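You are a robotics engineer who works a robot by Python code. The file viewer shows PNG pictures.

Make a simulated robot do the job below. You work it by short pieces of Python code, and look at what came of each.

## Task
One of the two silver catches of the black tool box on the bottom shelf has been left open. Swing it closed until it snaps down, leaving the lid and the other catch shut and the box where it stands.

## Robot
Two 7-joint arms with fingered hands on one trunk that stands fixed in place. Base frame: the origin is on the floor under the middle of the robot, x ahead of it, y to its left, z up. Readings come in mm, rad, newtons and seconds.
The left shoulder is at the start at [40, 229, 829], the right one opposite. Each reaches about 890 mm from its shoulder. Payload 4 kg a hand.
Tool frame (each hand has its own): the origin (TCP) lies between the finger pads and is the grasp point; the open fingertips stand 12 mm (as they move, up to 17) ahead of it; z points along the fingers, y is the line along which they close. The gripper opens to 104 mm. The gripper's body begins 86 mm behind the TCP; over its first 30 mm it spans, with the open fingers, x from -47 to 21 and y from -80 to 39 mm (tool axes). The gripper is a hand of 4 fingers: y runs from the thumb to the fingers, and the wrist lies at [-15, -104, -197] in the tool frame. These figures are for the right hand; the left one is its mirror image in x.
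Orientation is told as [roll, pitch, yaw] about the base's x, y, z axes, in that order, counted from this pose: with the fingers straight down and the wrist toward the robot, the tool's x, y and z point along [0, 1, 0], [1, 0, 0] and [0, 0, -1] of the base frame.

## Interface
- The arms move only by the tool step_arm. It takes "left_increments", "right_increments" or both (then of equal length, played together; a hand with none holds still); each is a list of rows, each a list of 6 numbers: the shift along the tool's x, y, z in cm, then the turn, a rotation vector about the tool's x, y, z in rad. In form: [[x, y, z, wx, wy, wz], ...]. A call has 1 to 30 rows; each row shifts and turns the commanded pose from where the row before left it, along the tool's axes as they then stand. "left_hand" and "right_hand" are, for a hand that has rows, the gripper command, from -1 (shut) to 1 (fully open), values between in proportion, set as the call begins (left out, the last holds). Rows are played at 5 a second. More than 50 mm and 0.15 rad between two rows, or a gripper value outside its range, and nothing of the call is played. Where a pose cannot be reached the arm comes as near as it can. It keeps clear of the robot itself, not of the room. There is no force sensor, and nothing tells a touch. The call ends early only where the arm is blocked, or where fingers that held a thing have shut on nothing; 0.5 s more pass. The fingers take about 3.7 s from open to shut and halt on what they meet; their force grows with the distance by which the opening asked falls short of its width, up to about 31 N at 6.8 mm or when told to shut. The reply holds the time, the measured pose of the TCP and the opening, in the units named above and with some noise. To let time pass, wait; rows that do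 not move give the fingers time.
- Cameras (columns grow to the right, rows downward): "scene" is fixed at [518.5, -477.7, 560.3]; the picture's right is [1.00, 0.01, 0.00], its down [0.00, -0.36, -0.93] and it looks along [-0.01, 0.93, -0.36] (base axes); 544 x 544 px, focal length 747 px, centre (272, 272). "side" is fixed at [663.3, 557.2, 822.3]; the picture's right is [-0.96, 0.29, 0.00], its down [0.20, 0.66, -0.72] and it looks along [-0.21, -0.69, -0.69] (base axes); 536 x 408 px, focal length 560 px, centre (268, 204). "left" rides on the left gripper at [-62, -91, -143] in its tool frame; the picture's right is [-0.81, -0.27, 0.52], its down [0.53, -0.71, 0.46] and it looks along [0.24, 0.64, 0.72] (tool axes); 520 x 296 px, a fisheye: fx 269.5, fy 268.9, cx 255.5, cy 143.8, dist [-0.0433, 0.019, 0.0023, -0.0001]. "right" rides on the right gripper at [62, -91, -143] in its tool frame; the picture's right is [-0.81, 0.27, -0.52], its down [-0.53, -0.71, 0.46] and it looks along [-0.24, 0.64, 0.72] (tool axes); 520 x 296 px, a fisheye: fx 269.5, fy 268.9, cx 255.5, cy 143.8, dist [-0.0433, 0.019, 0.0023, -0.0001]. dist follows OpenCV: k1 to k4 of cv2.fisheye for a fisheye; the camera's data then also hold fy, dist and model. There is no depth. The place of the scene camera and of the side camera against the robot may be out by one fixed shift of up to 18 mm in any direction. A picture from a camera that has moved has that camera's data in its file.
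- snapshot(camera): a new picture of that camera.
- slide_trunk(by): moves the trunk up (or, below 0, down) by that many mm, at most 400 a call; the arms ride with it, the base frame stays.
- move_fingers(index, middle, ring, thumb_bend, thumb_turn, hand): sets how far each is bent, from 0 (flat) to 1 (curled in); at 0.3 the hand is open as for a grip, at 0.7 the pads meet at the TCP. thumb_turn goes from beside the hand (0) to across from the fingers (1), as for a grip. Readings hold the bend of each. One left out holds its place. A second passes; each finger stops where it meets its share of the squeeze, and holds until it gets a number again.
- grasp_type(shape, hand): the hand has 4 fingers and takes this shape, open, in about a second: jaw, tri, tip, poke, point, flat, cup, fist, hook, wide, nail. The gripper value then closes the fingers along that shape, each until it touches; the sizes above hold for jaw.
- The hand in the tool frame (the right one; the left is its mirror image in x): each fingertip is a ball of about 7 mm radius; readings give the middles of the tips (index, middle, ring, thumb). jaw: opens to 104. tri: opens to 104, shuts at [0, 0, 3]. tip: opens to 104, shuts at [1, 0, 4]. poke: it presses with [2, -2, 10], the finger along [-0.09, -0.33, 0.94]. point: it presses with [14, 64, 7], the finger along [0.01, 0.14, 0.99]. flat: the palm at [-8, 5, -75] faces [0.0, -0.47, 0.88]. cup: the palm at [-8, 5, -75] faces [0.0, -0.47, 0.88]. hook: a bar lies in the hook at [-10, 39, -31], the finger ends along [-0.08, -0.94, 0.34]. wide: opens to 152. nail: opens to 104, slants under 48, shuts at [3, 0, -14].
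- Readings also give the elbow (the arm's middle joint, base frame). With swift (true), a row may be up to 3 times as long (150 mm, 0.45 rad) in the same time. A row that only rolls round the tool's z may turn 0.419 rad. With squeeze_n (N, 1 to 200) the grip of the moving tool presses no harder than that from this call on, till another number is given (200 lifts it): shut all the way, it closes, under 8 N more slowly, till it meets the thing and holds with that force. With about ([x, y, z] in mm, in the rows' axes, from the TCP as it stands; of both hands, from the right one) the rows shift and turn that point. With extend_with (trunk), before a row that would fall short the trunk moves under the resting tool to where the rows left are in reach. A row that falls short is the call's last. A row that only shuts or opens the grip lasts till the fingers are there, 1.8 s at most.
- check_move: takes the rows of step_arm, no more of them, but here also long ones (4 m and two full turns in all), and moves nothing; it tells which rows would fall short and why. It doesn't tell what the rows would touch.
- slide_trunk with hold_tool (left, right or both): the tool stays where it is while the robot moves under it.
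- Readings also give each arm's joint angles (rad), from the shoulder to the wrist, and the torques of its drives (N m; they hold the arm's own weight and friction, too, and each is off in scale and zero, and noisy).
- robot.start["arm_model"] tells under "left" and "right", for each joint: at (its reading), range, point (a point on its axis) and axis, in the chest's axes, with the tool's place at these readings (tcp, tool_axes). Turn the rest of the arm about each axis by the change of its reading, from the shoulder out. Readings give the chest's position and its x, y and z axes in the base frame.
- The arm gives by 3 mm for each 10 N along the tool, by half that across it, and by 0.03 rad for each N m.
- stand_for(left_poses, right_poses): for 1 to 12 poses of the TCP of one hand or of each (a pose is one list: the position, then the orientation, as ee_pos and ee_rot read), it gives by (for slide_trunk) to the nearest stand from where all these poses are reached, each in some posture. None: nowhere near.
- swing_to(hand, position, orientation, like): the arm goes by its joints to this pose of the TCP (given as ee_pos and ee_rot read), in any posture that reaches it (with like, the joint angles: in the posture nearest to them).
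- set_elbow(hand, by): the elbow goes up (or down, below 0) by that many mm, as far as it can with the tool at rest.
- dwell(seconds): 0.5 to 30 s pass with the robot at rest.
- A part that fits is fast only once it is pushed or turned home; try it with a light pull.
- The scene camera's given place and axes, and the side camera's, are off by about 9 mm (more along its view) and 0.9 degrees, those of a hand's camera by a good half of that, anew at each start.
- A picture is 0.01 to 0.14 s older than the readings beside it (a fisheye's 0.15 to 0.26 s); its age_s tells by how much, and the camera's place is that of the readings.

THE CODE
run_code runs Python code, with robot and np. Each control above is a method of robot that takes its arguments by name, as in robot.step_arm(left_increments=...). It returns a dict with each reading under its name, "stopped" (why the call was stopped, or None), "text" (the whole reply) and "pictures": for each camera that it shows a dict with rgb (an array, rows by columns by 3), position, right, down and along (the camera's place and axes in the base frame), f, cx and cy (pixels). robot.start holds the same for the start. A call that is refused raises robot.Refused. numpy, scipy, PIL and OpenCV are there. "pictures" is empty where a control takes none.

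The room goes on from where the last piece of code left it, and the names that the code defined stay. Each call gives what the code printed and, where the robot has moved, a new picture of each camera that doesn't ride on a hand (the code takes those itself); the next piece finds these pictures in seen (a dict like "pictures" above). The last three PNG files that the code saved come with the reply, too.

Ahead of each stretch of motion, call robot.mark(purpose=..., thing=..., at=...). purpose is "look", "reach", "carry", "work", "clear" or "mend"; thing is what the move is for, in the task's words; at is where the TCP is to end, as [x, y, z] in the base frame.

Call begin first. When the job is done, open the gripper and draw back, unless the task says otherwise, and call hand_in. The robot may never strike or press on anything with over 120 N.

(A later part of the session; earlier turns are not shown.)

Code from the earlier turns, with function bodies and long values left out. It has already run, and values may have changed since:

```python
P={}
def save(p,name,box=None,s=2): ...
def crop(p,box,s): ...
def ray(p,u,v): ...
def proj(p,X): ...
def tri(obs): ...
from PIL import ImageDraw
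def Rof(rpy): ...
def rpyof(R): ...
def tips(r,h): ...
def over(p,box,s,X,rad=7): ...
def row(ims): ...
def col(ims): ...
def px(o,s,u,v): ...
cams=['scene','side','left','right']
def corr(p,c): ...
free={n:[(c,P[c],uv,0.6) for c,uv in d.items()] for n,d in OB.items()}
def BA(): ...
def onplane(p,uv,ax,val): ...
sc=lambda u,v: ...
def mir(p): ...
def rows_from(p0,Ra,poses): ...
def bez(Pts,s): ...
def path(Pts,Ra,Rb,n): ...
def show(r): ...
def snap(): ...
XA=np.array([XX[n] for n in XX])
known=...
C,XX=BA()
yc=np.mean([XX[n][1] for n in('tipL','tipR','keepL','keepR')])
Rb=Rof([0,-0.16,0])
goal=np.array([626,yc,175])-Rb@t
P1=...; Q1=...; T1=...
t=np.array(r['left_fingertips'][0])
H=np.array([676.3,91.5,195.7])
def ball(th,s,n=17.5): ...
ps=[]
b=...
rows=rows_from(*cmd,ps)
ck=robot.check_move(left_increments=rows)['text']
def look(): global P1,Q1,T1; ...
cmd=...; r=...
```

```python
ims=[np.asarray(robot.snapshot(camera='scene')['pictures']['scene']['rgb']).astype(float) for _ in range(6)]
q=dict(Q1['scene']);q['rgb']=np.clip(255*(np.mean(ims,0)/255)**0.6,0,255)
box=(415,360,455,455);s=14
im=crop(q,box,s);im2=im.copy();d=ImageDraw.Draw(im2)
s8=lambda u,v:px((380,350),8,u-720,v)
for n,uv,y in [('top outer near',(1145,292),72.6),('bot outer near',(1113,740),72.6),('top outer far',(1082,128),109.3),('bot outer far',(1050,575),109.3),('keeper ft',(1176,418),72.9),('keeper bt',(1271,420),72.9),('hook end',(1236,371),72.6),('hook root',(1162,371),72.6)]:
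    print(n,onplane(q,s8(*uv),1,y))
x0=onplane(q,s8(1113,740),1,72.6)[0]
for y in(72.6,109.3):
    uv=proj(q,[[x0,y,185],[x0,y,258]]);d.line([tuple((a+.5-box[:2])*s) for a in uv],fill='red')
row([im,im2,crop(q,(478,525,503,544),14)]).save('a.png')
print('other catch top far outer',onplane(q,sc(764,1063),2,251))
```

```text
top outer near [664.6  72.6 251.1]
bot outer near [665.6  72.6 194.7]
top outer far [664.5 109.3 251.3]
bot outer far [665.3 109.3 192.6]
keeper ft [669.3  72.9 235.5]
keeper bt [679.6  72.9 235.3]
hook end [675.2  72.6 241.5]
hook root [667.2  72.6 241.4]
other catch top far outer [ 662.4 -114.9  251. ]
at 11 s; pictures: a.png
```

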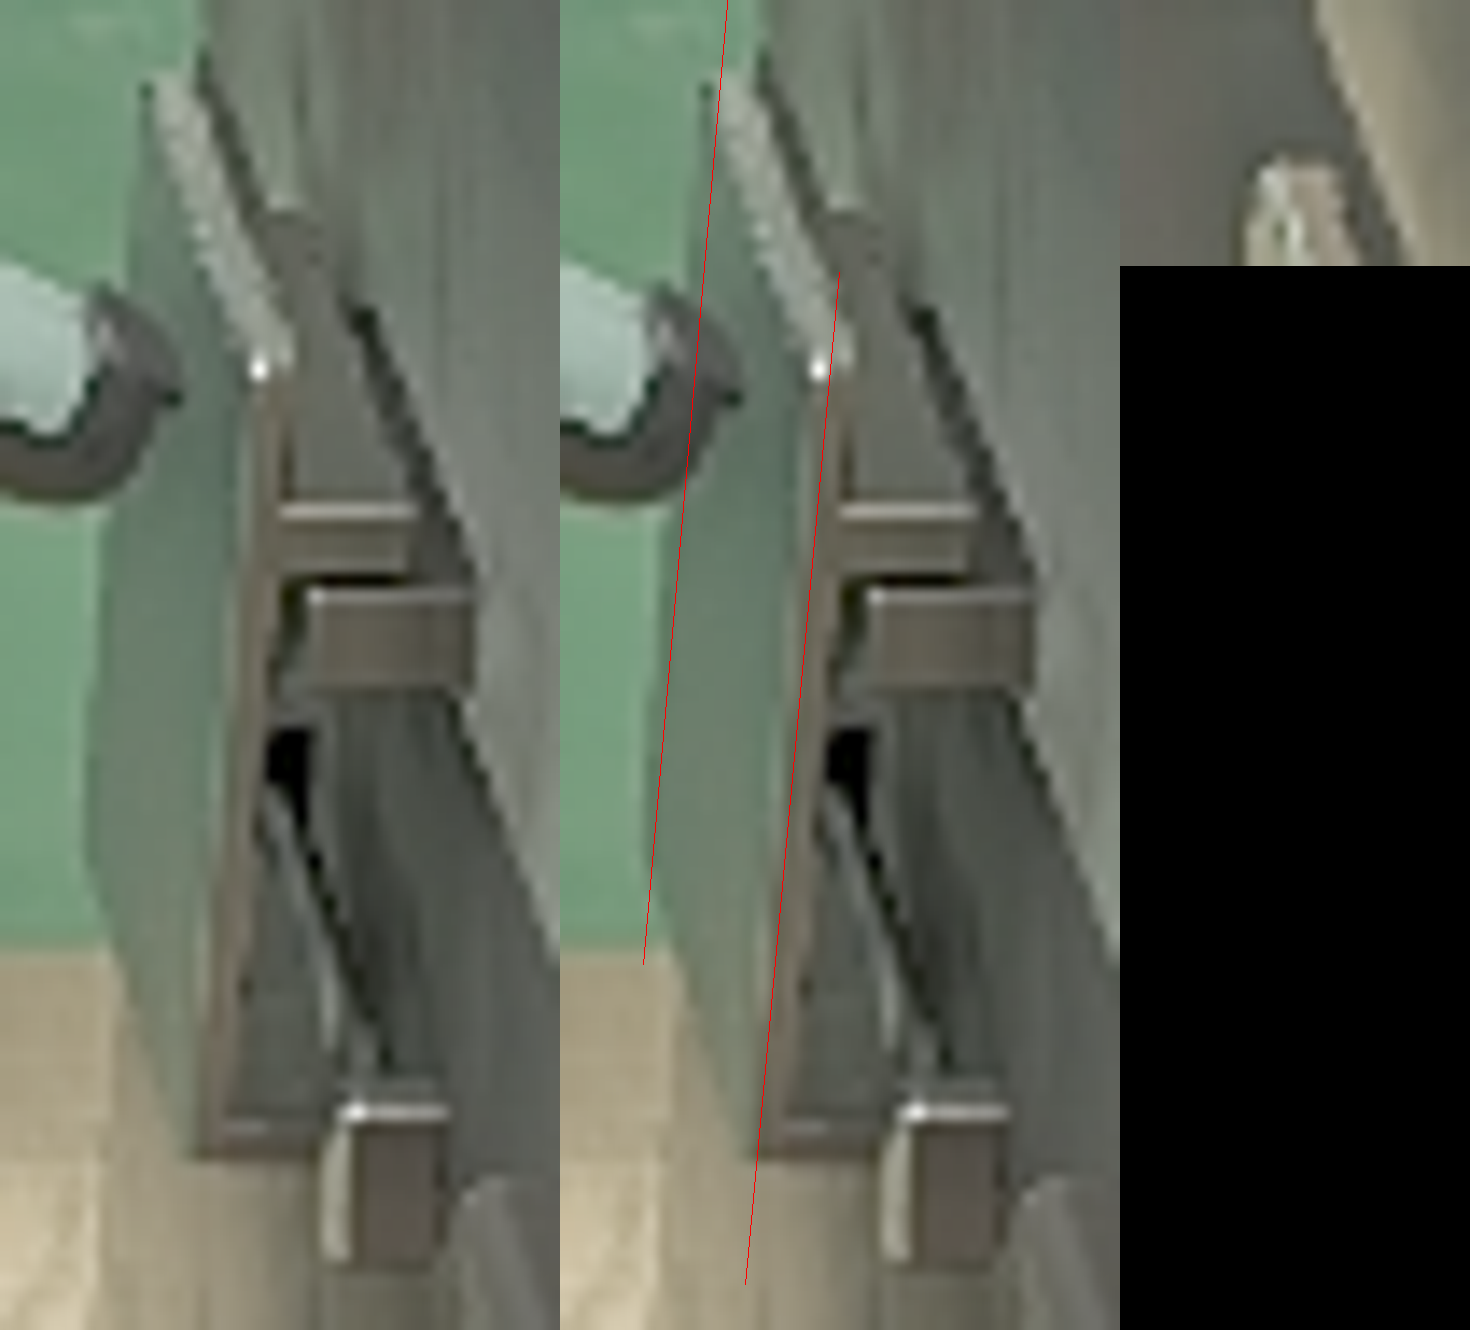

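```python
A=np.mean(ims,0);A0=np.asarray(P['scene']['rgb']).astype(float)
def edge(A,v,u0,u1):
    g=A[v,u0:u1+1,1];hi=g[:2].mean();lo=g[-2:].mean()
    return u0-.5+np.sum((g-lo)/(hi-lo))
for nm,I,vs in(('before',A0,range(325,425,10)),('now',A,range(325,364,10))):
    print(nm,[tuple(onplane(q,(edge(I,v,int(432-(v-320)*0.08)-4,int(432-(v-320)*0.08)+3),v),1,165)[[0,2]].tolist()) for v in vs])
print('tab front (before)',onplane(q,sc(528,512),2,233),onplane(q,sc(642,838),2,233),'back',onplane(q,sc(622,508),2,233),onplane(q,sc(752,838),2,233))
ims_r=[np.asarray(robot.snapshot(camera='right')['pictures']['right']['rgb']).astype(float) for _ in range(4)]
qr=dict(Q1['right']);qr['rgb']=np.clip(255*(np.mean(ims_r,0)/255)**0.7,0,255)
row([crop(qr,(125,25,175,85),14),crop(qr,(235,100,285,160),14)]).save('a.png')
```

```text
before [(676.4, 265.6), (679.7, 254.9), (680.1, 244.1), (679.9, 233.2), (678.9, 222.1), (679.8, 211.0), (679.4, 199.7), (680.2, 188.2), (680.5, 176.7), (680.2, 165.0)]
now [(678.4, 265.6), (678.9, 254.9), (680.4, 244.1), (680.2, 233.2)]
tab front (before) [666.1  11.6 233. ] [665.4 -55.3 233. ] back [678.7  12.6 233. ] [678.4 -55.1 233. ]
at 11 s; pictures: a.png
```

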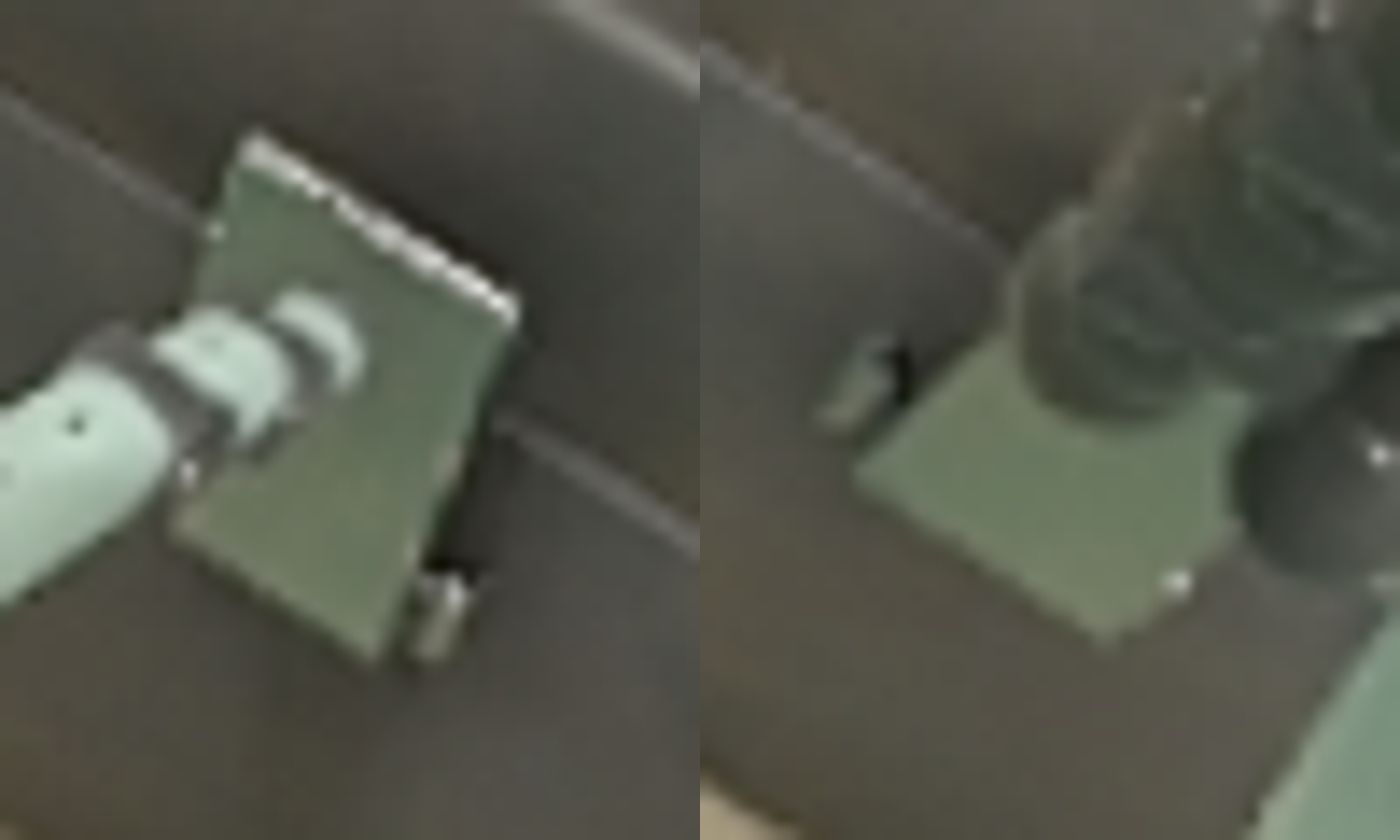

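```python
goal=np.array([485,108,215.]);Rb=Rof([0,-0.22,0])
ps=path([cmd[0],cmd[0]+[-50,0,0],goal],cmd[1],Rb,7)
rows=rows_from(*cmd,ps)
ck=robot.check_move(left_increments=rows)['text'];print(ck)
if ck.startswith('every row'):
    robot.mark(purpose='clear',thing='silver catch of the black tool box',at=[float(v) for v in goal])
    r=robot.step_arm(left_increments=rows,left_hand=1);show(r);cmd=ps[-1];look()
    qq=dict(q);qq['rgb']=A
    row([crop(qq,(410,350,470,470),9),crop(P1['scene'],(410,350,470,470),9)]).save('a.png')
```

```text
every row is in reach
left fingertips at the last pose, as now bent (base frame): [[571.0, 96.0, 260.0], [492.0, 119.0, 213.0], [492.0, 136.0, 216.0], [427.0, 108.0, 200.0]]
None {'time': 13.3, 'left_ee_pos': [484.2, 107.7, 216.3], 'left_ee_rot': [-0.003, -0.22, 0.003], 'left_finger_gap': 103.4, 'left_shape': 'jaw', 'left_bend': [0.3, 0.3, 0.3, 0.3, 0.97], 'left_fingertips': [[-6.5, 58.7, 2.8], [10.8, 59.6, 4.3], [27.3, 59.7, 0.2], [-0.7, -60.2, 2.2]], 'left_joint angles': [0.284, 0.415, -1.086, 1.433, -0.466, -0.859, 1.422], 'left_joint torques': [7.63, 1.42, 3.21, 4.1, -0.69, 0.32, -0.18], 'left_elbow': [145.4, 345.3, 520.7], 'right_ee_pos': [470.6, -82.2, 370.8], "left joints allow a turn about the tool's z of": [5.934, -0.349], 'chest position': [10.1, -0.7, 827.4]}
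tips [[542.1 101.4 226.4]
 [543.3 118.7 225.1]
 [542.4 135.2 229.1]
 [425.9 106.8 201. ]]
at 13 s; pictures: scene, side, b.png, c.png, a.png
```

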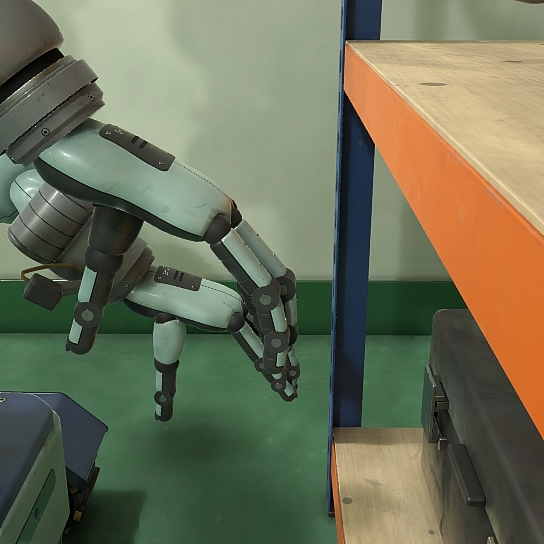

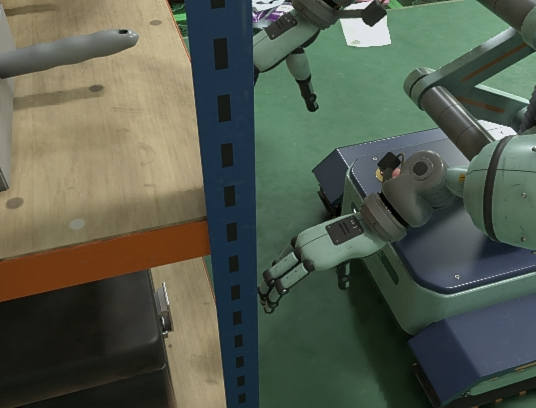

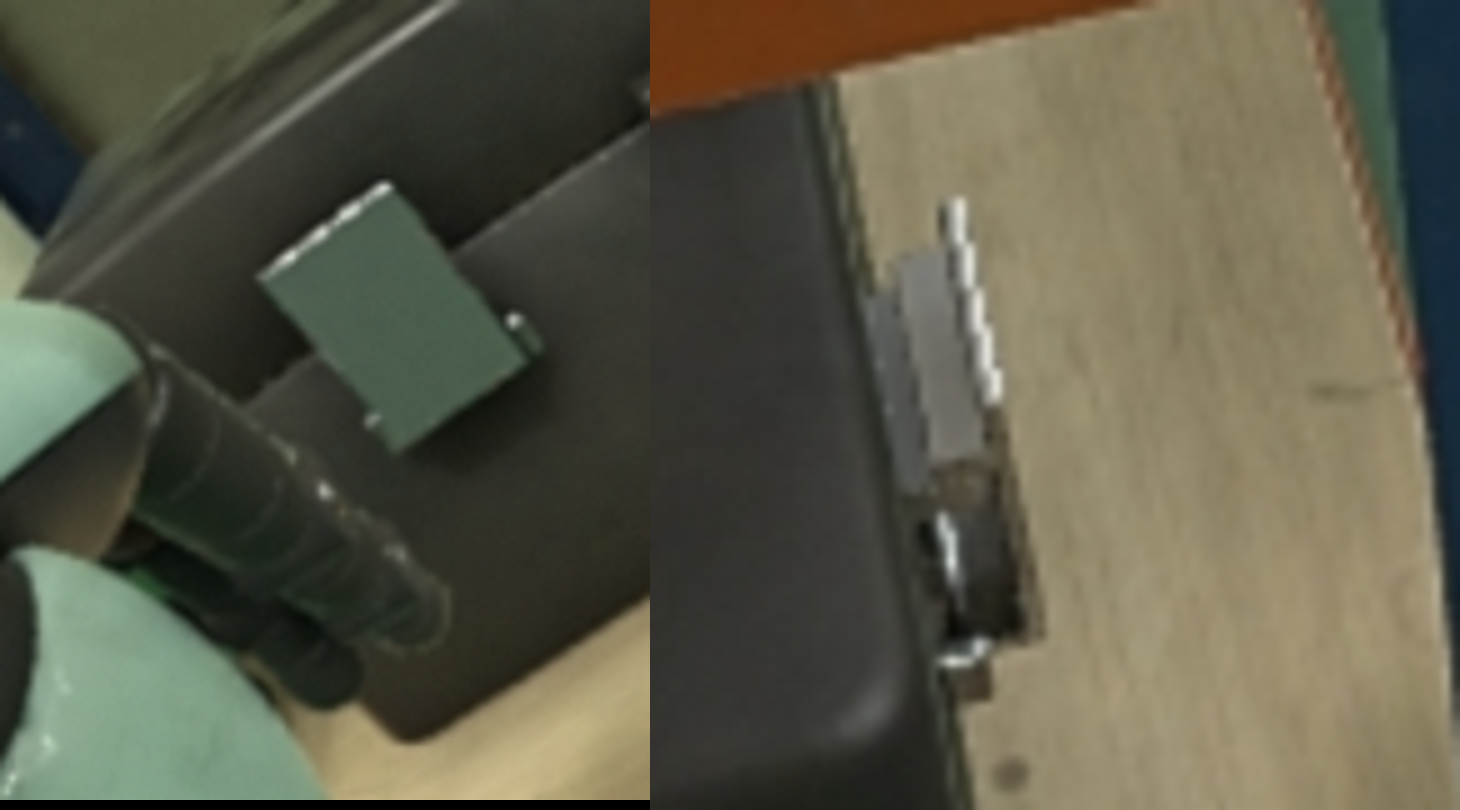

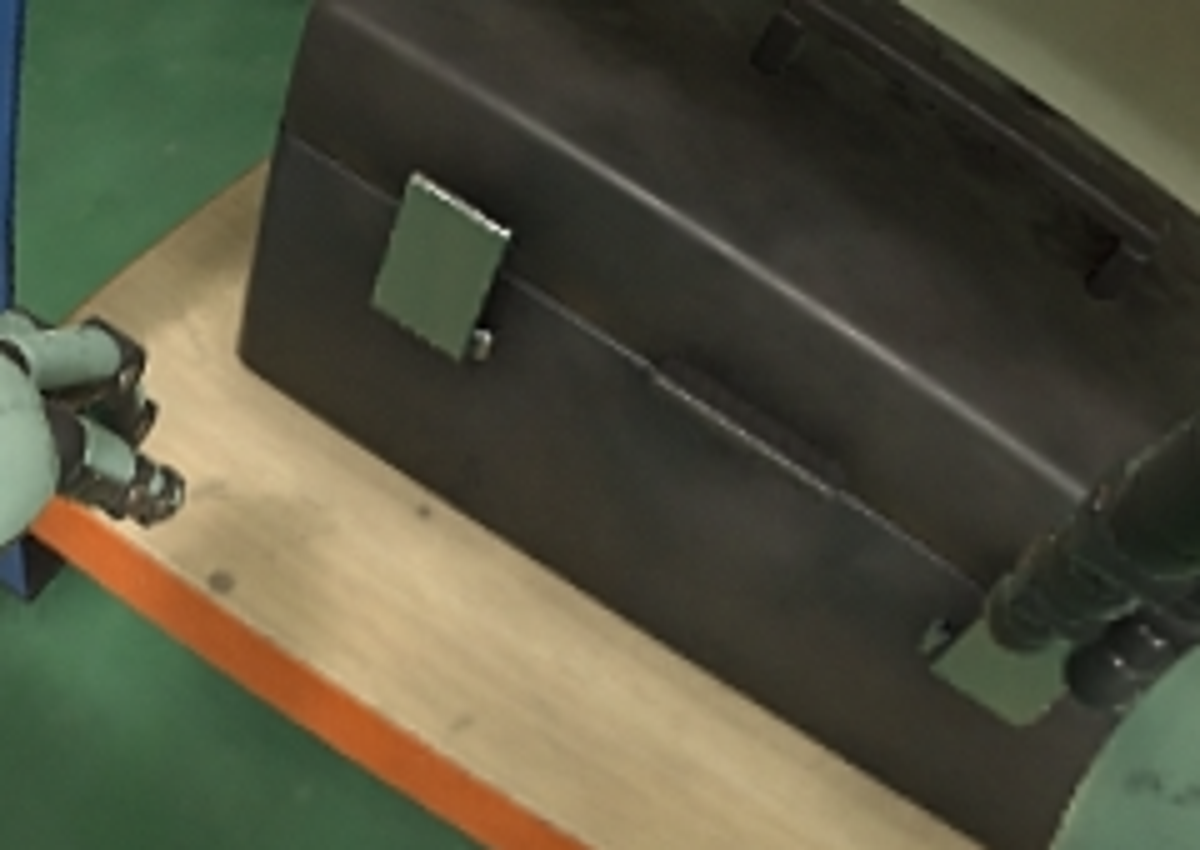

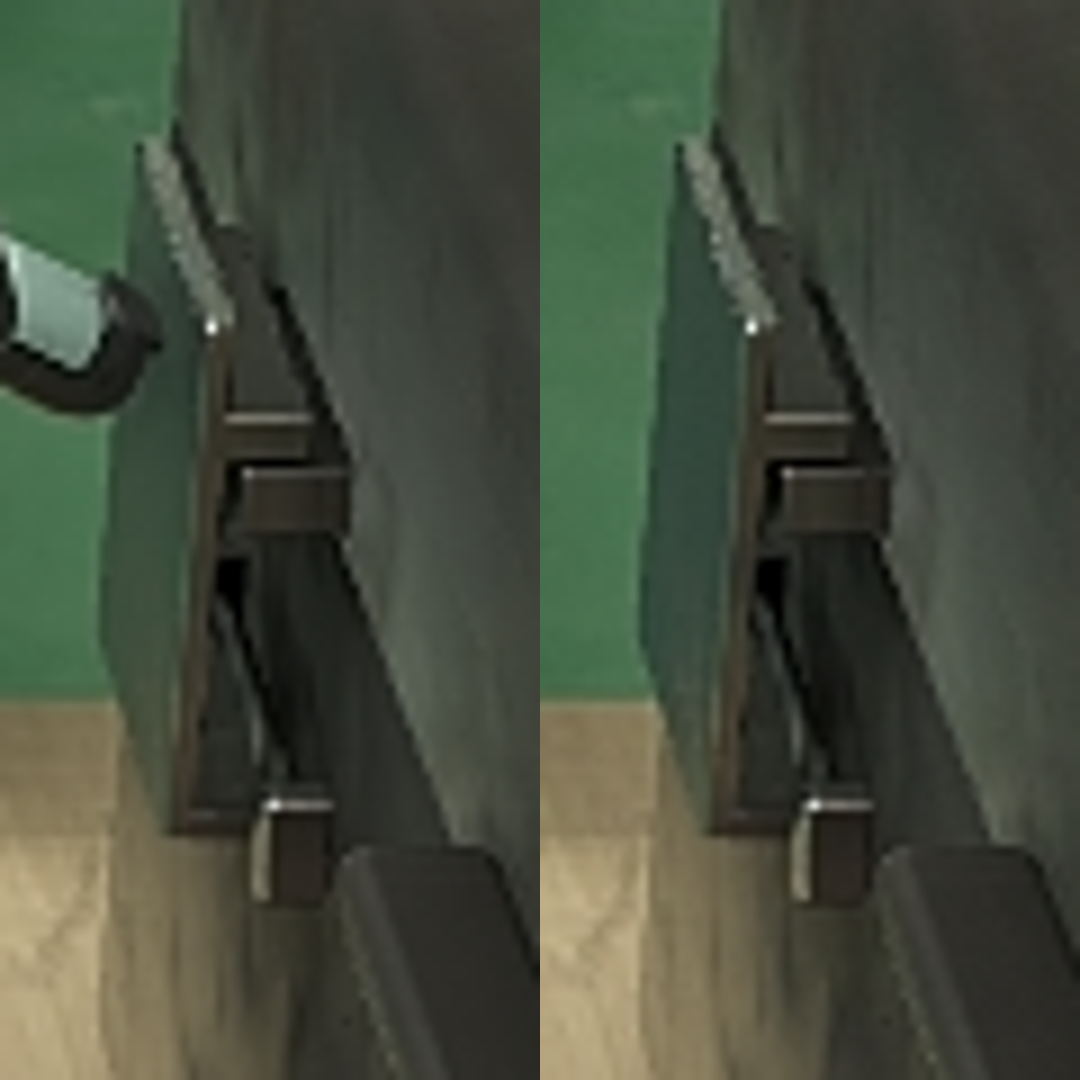

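Request:
hand_in()

```text
Handed in.
```

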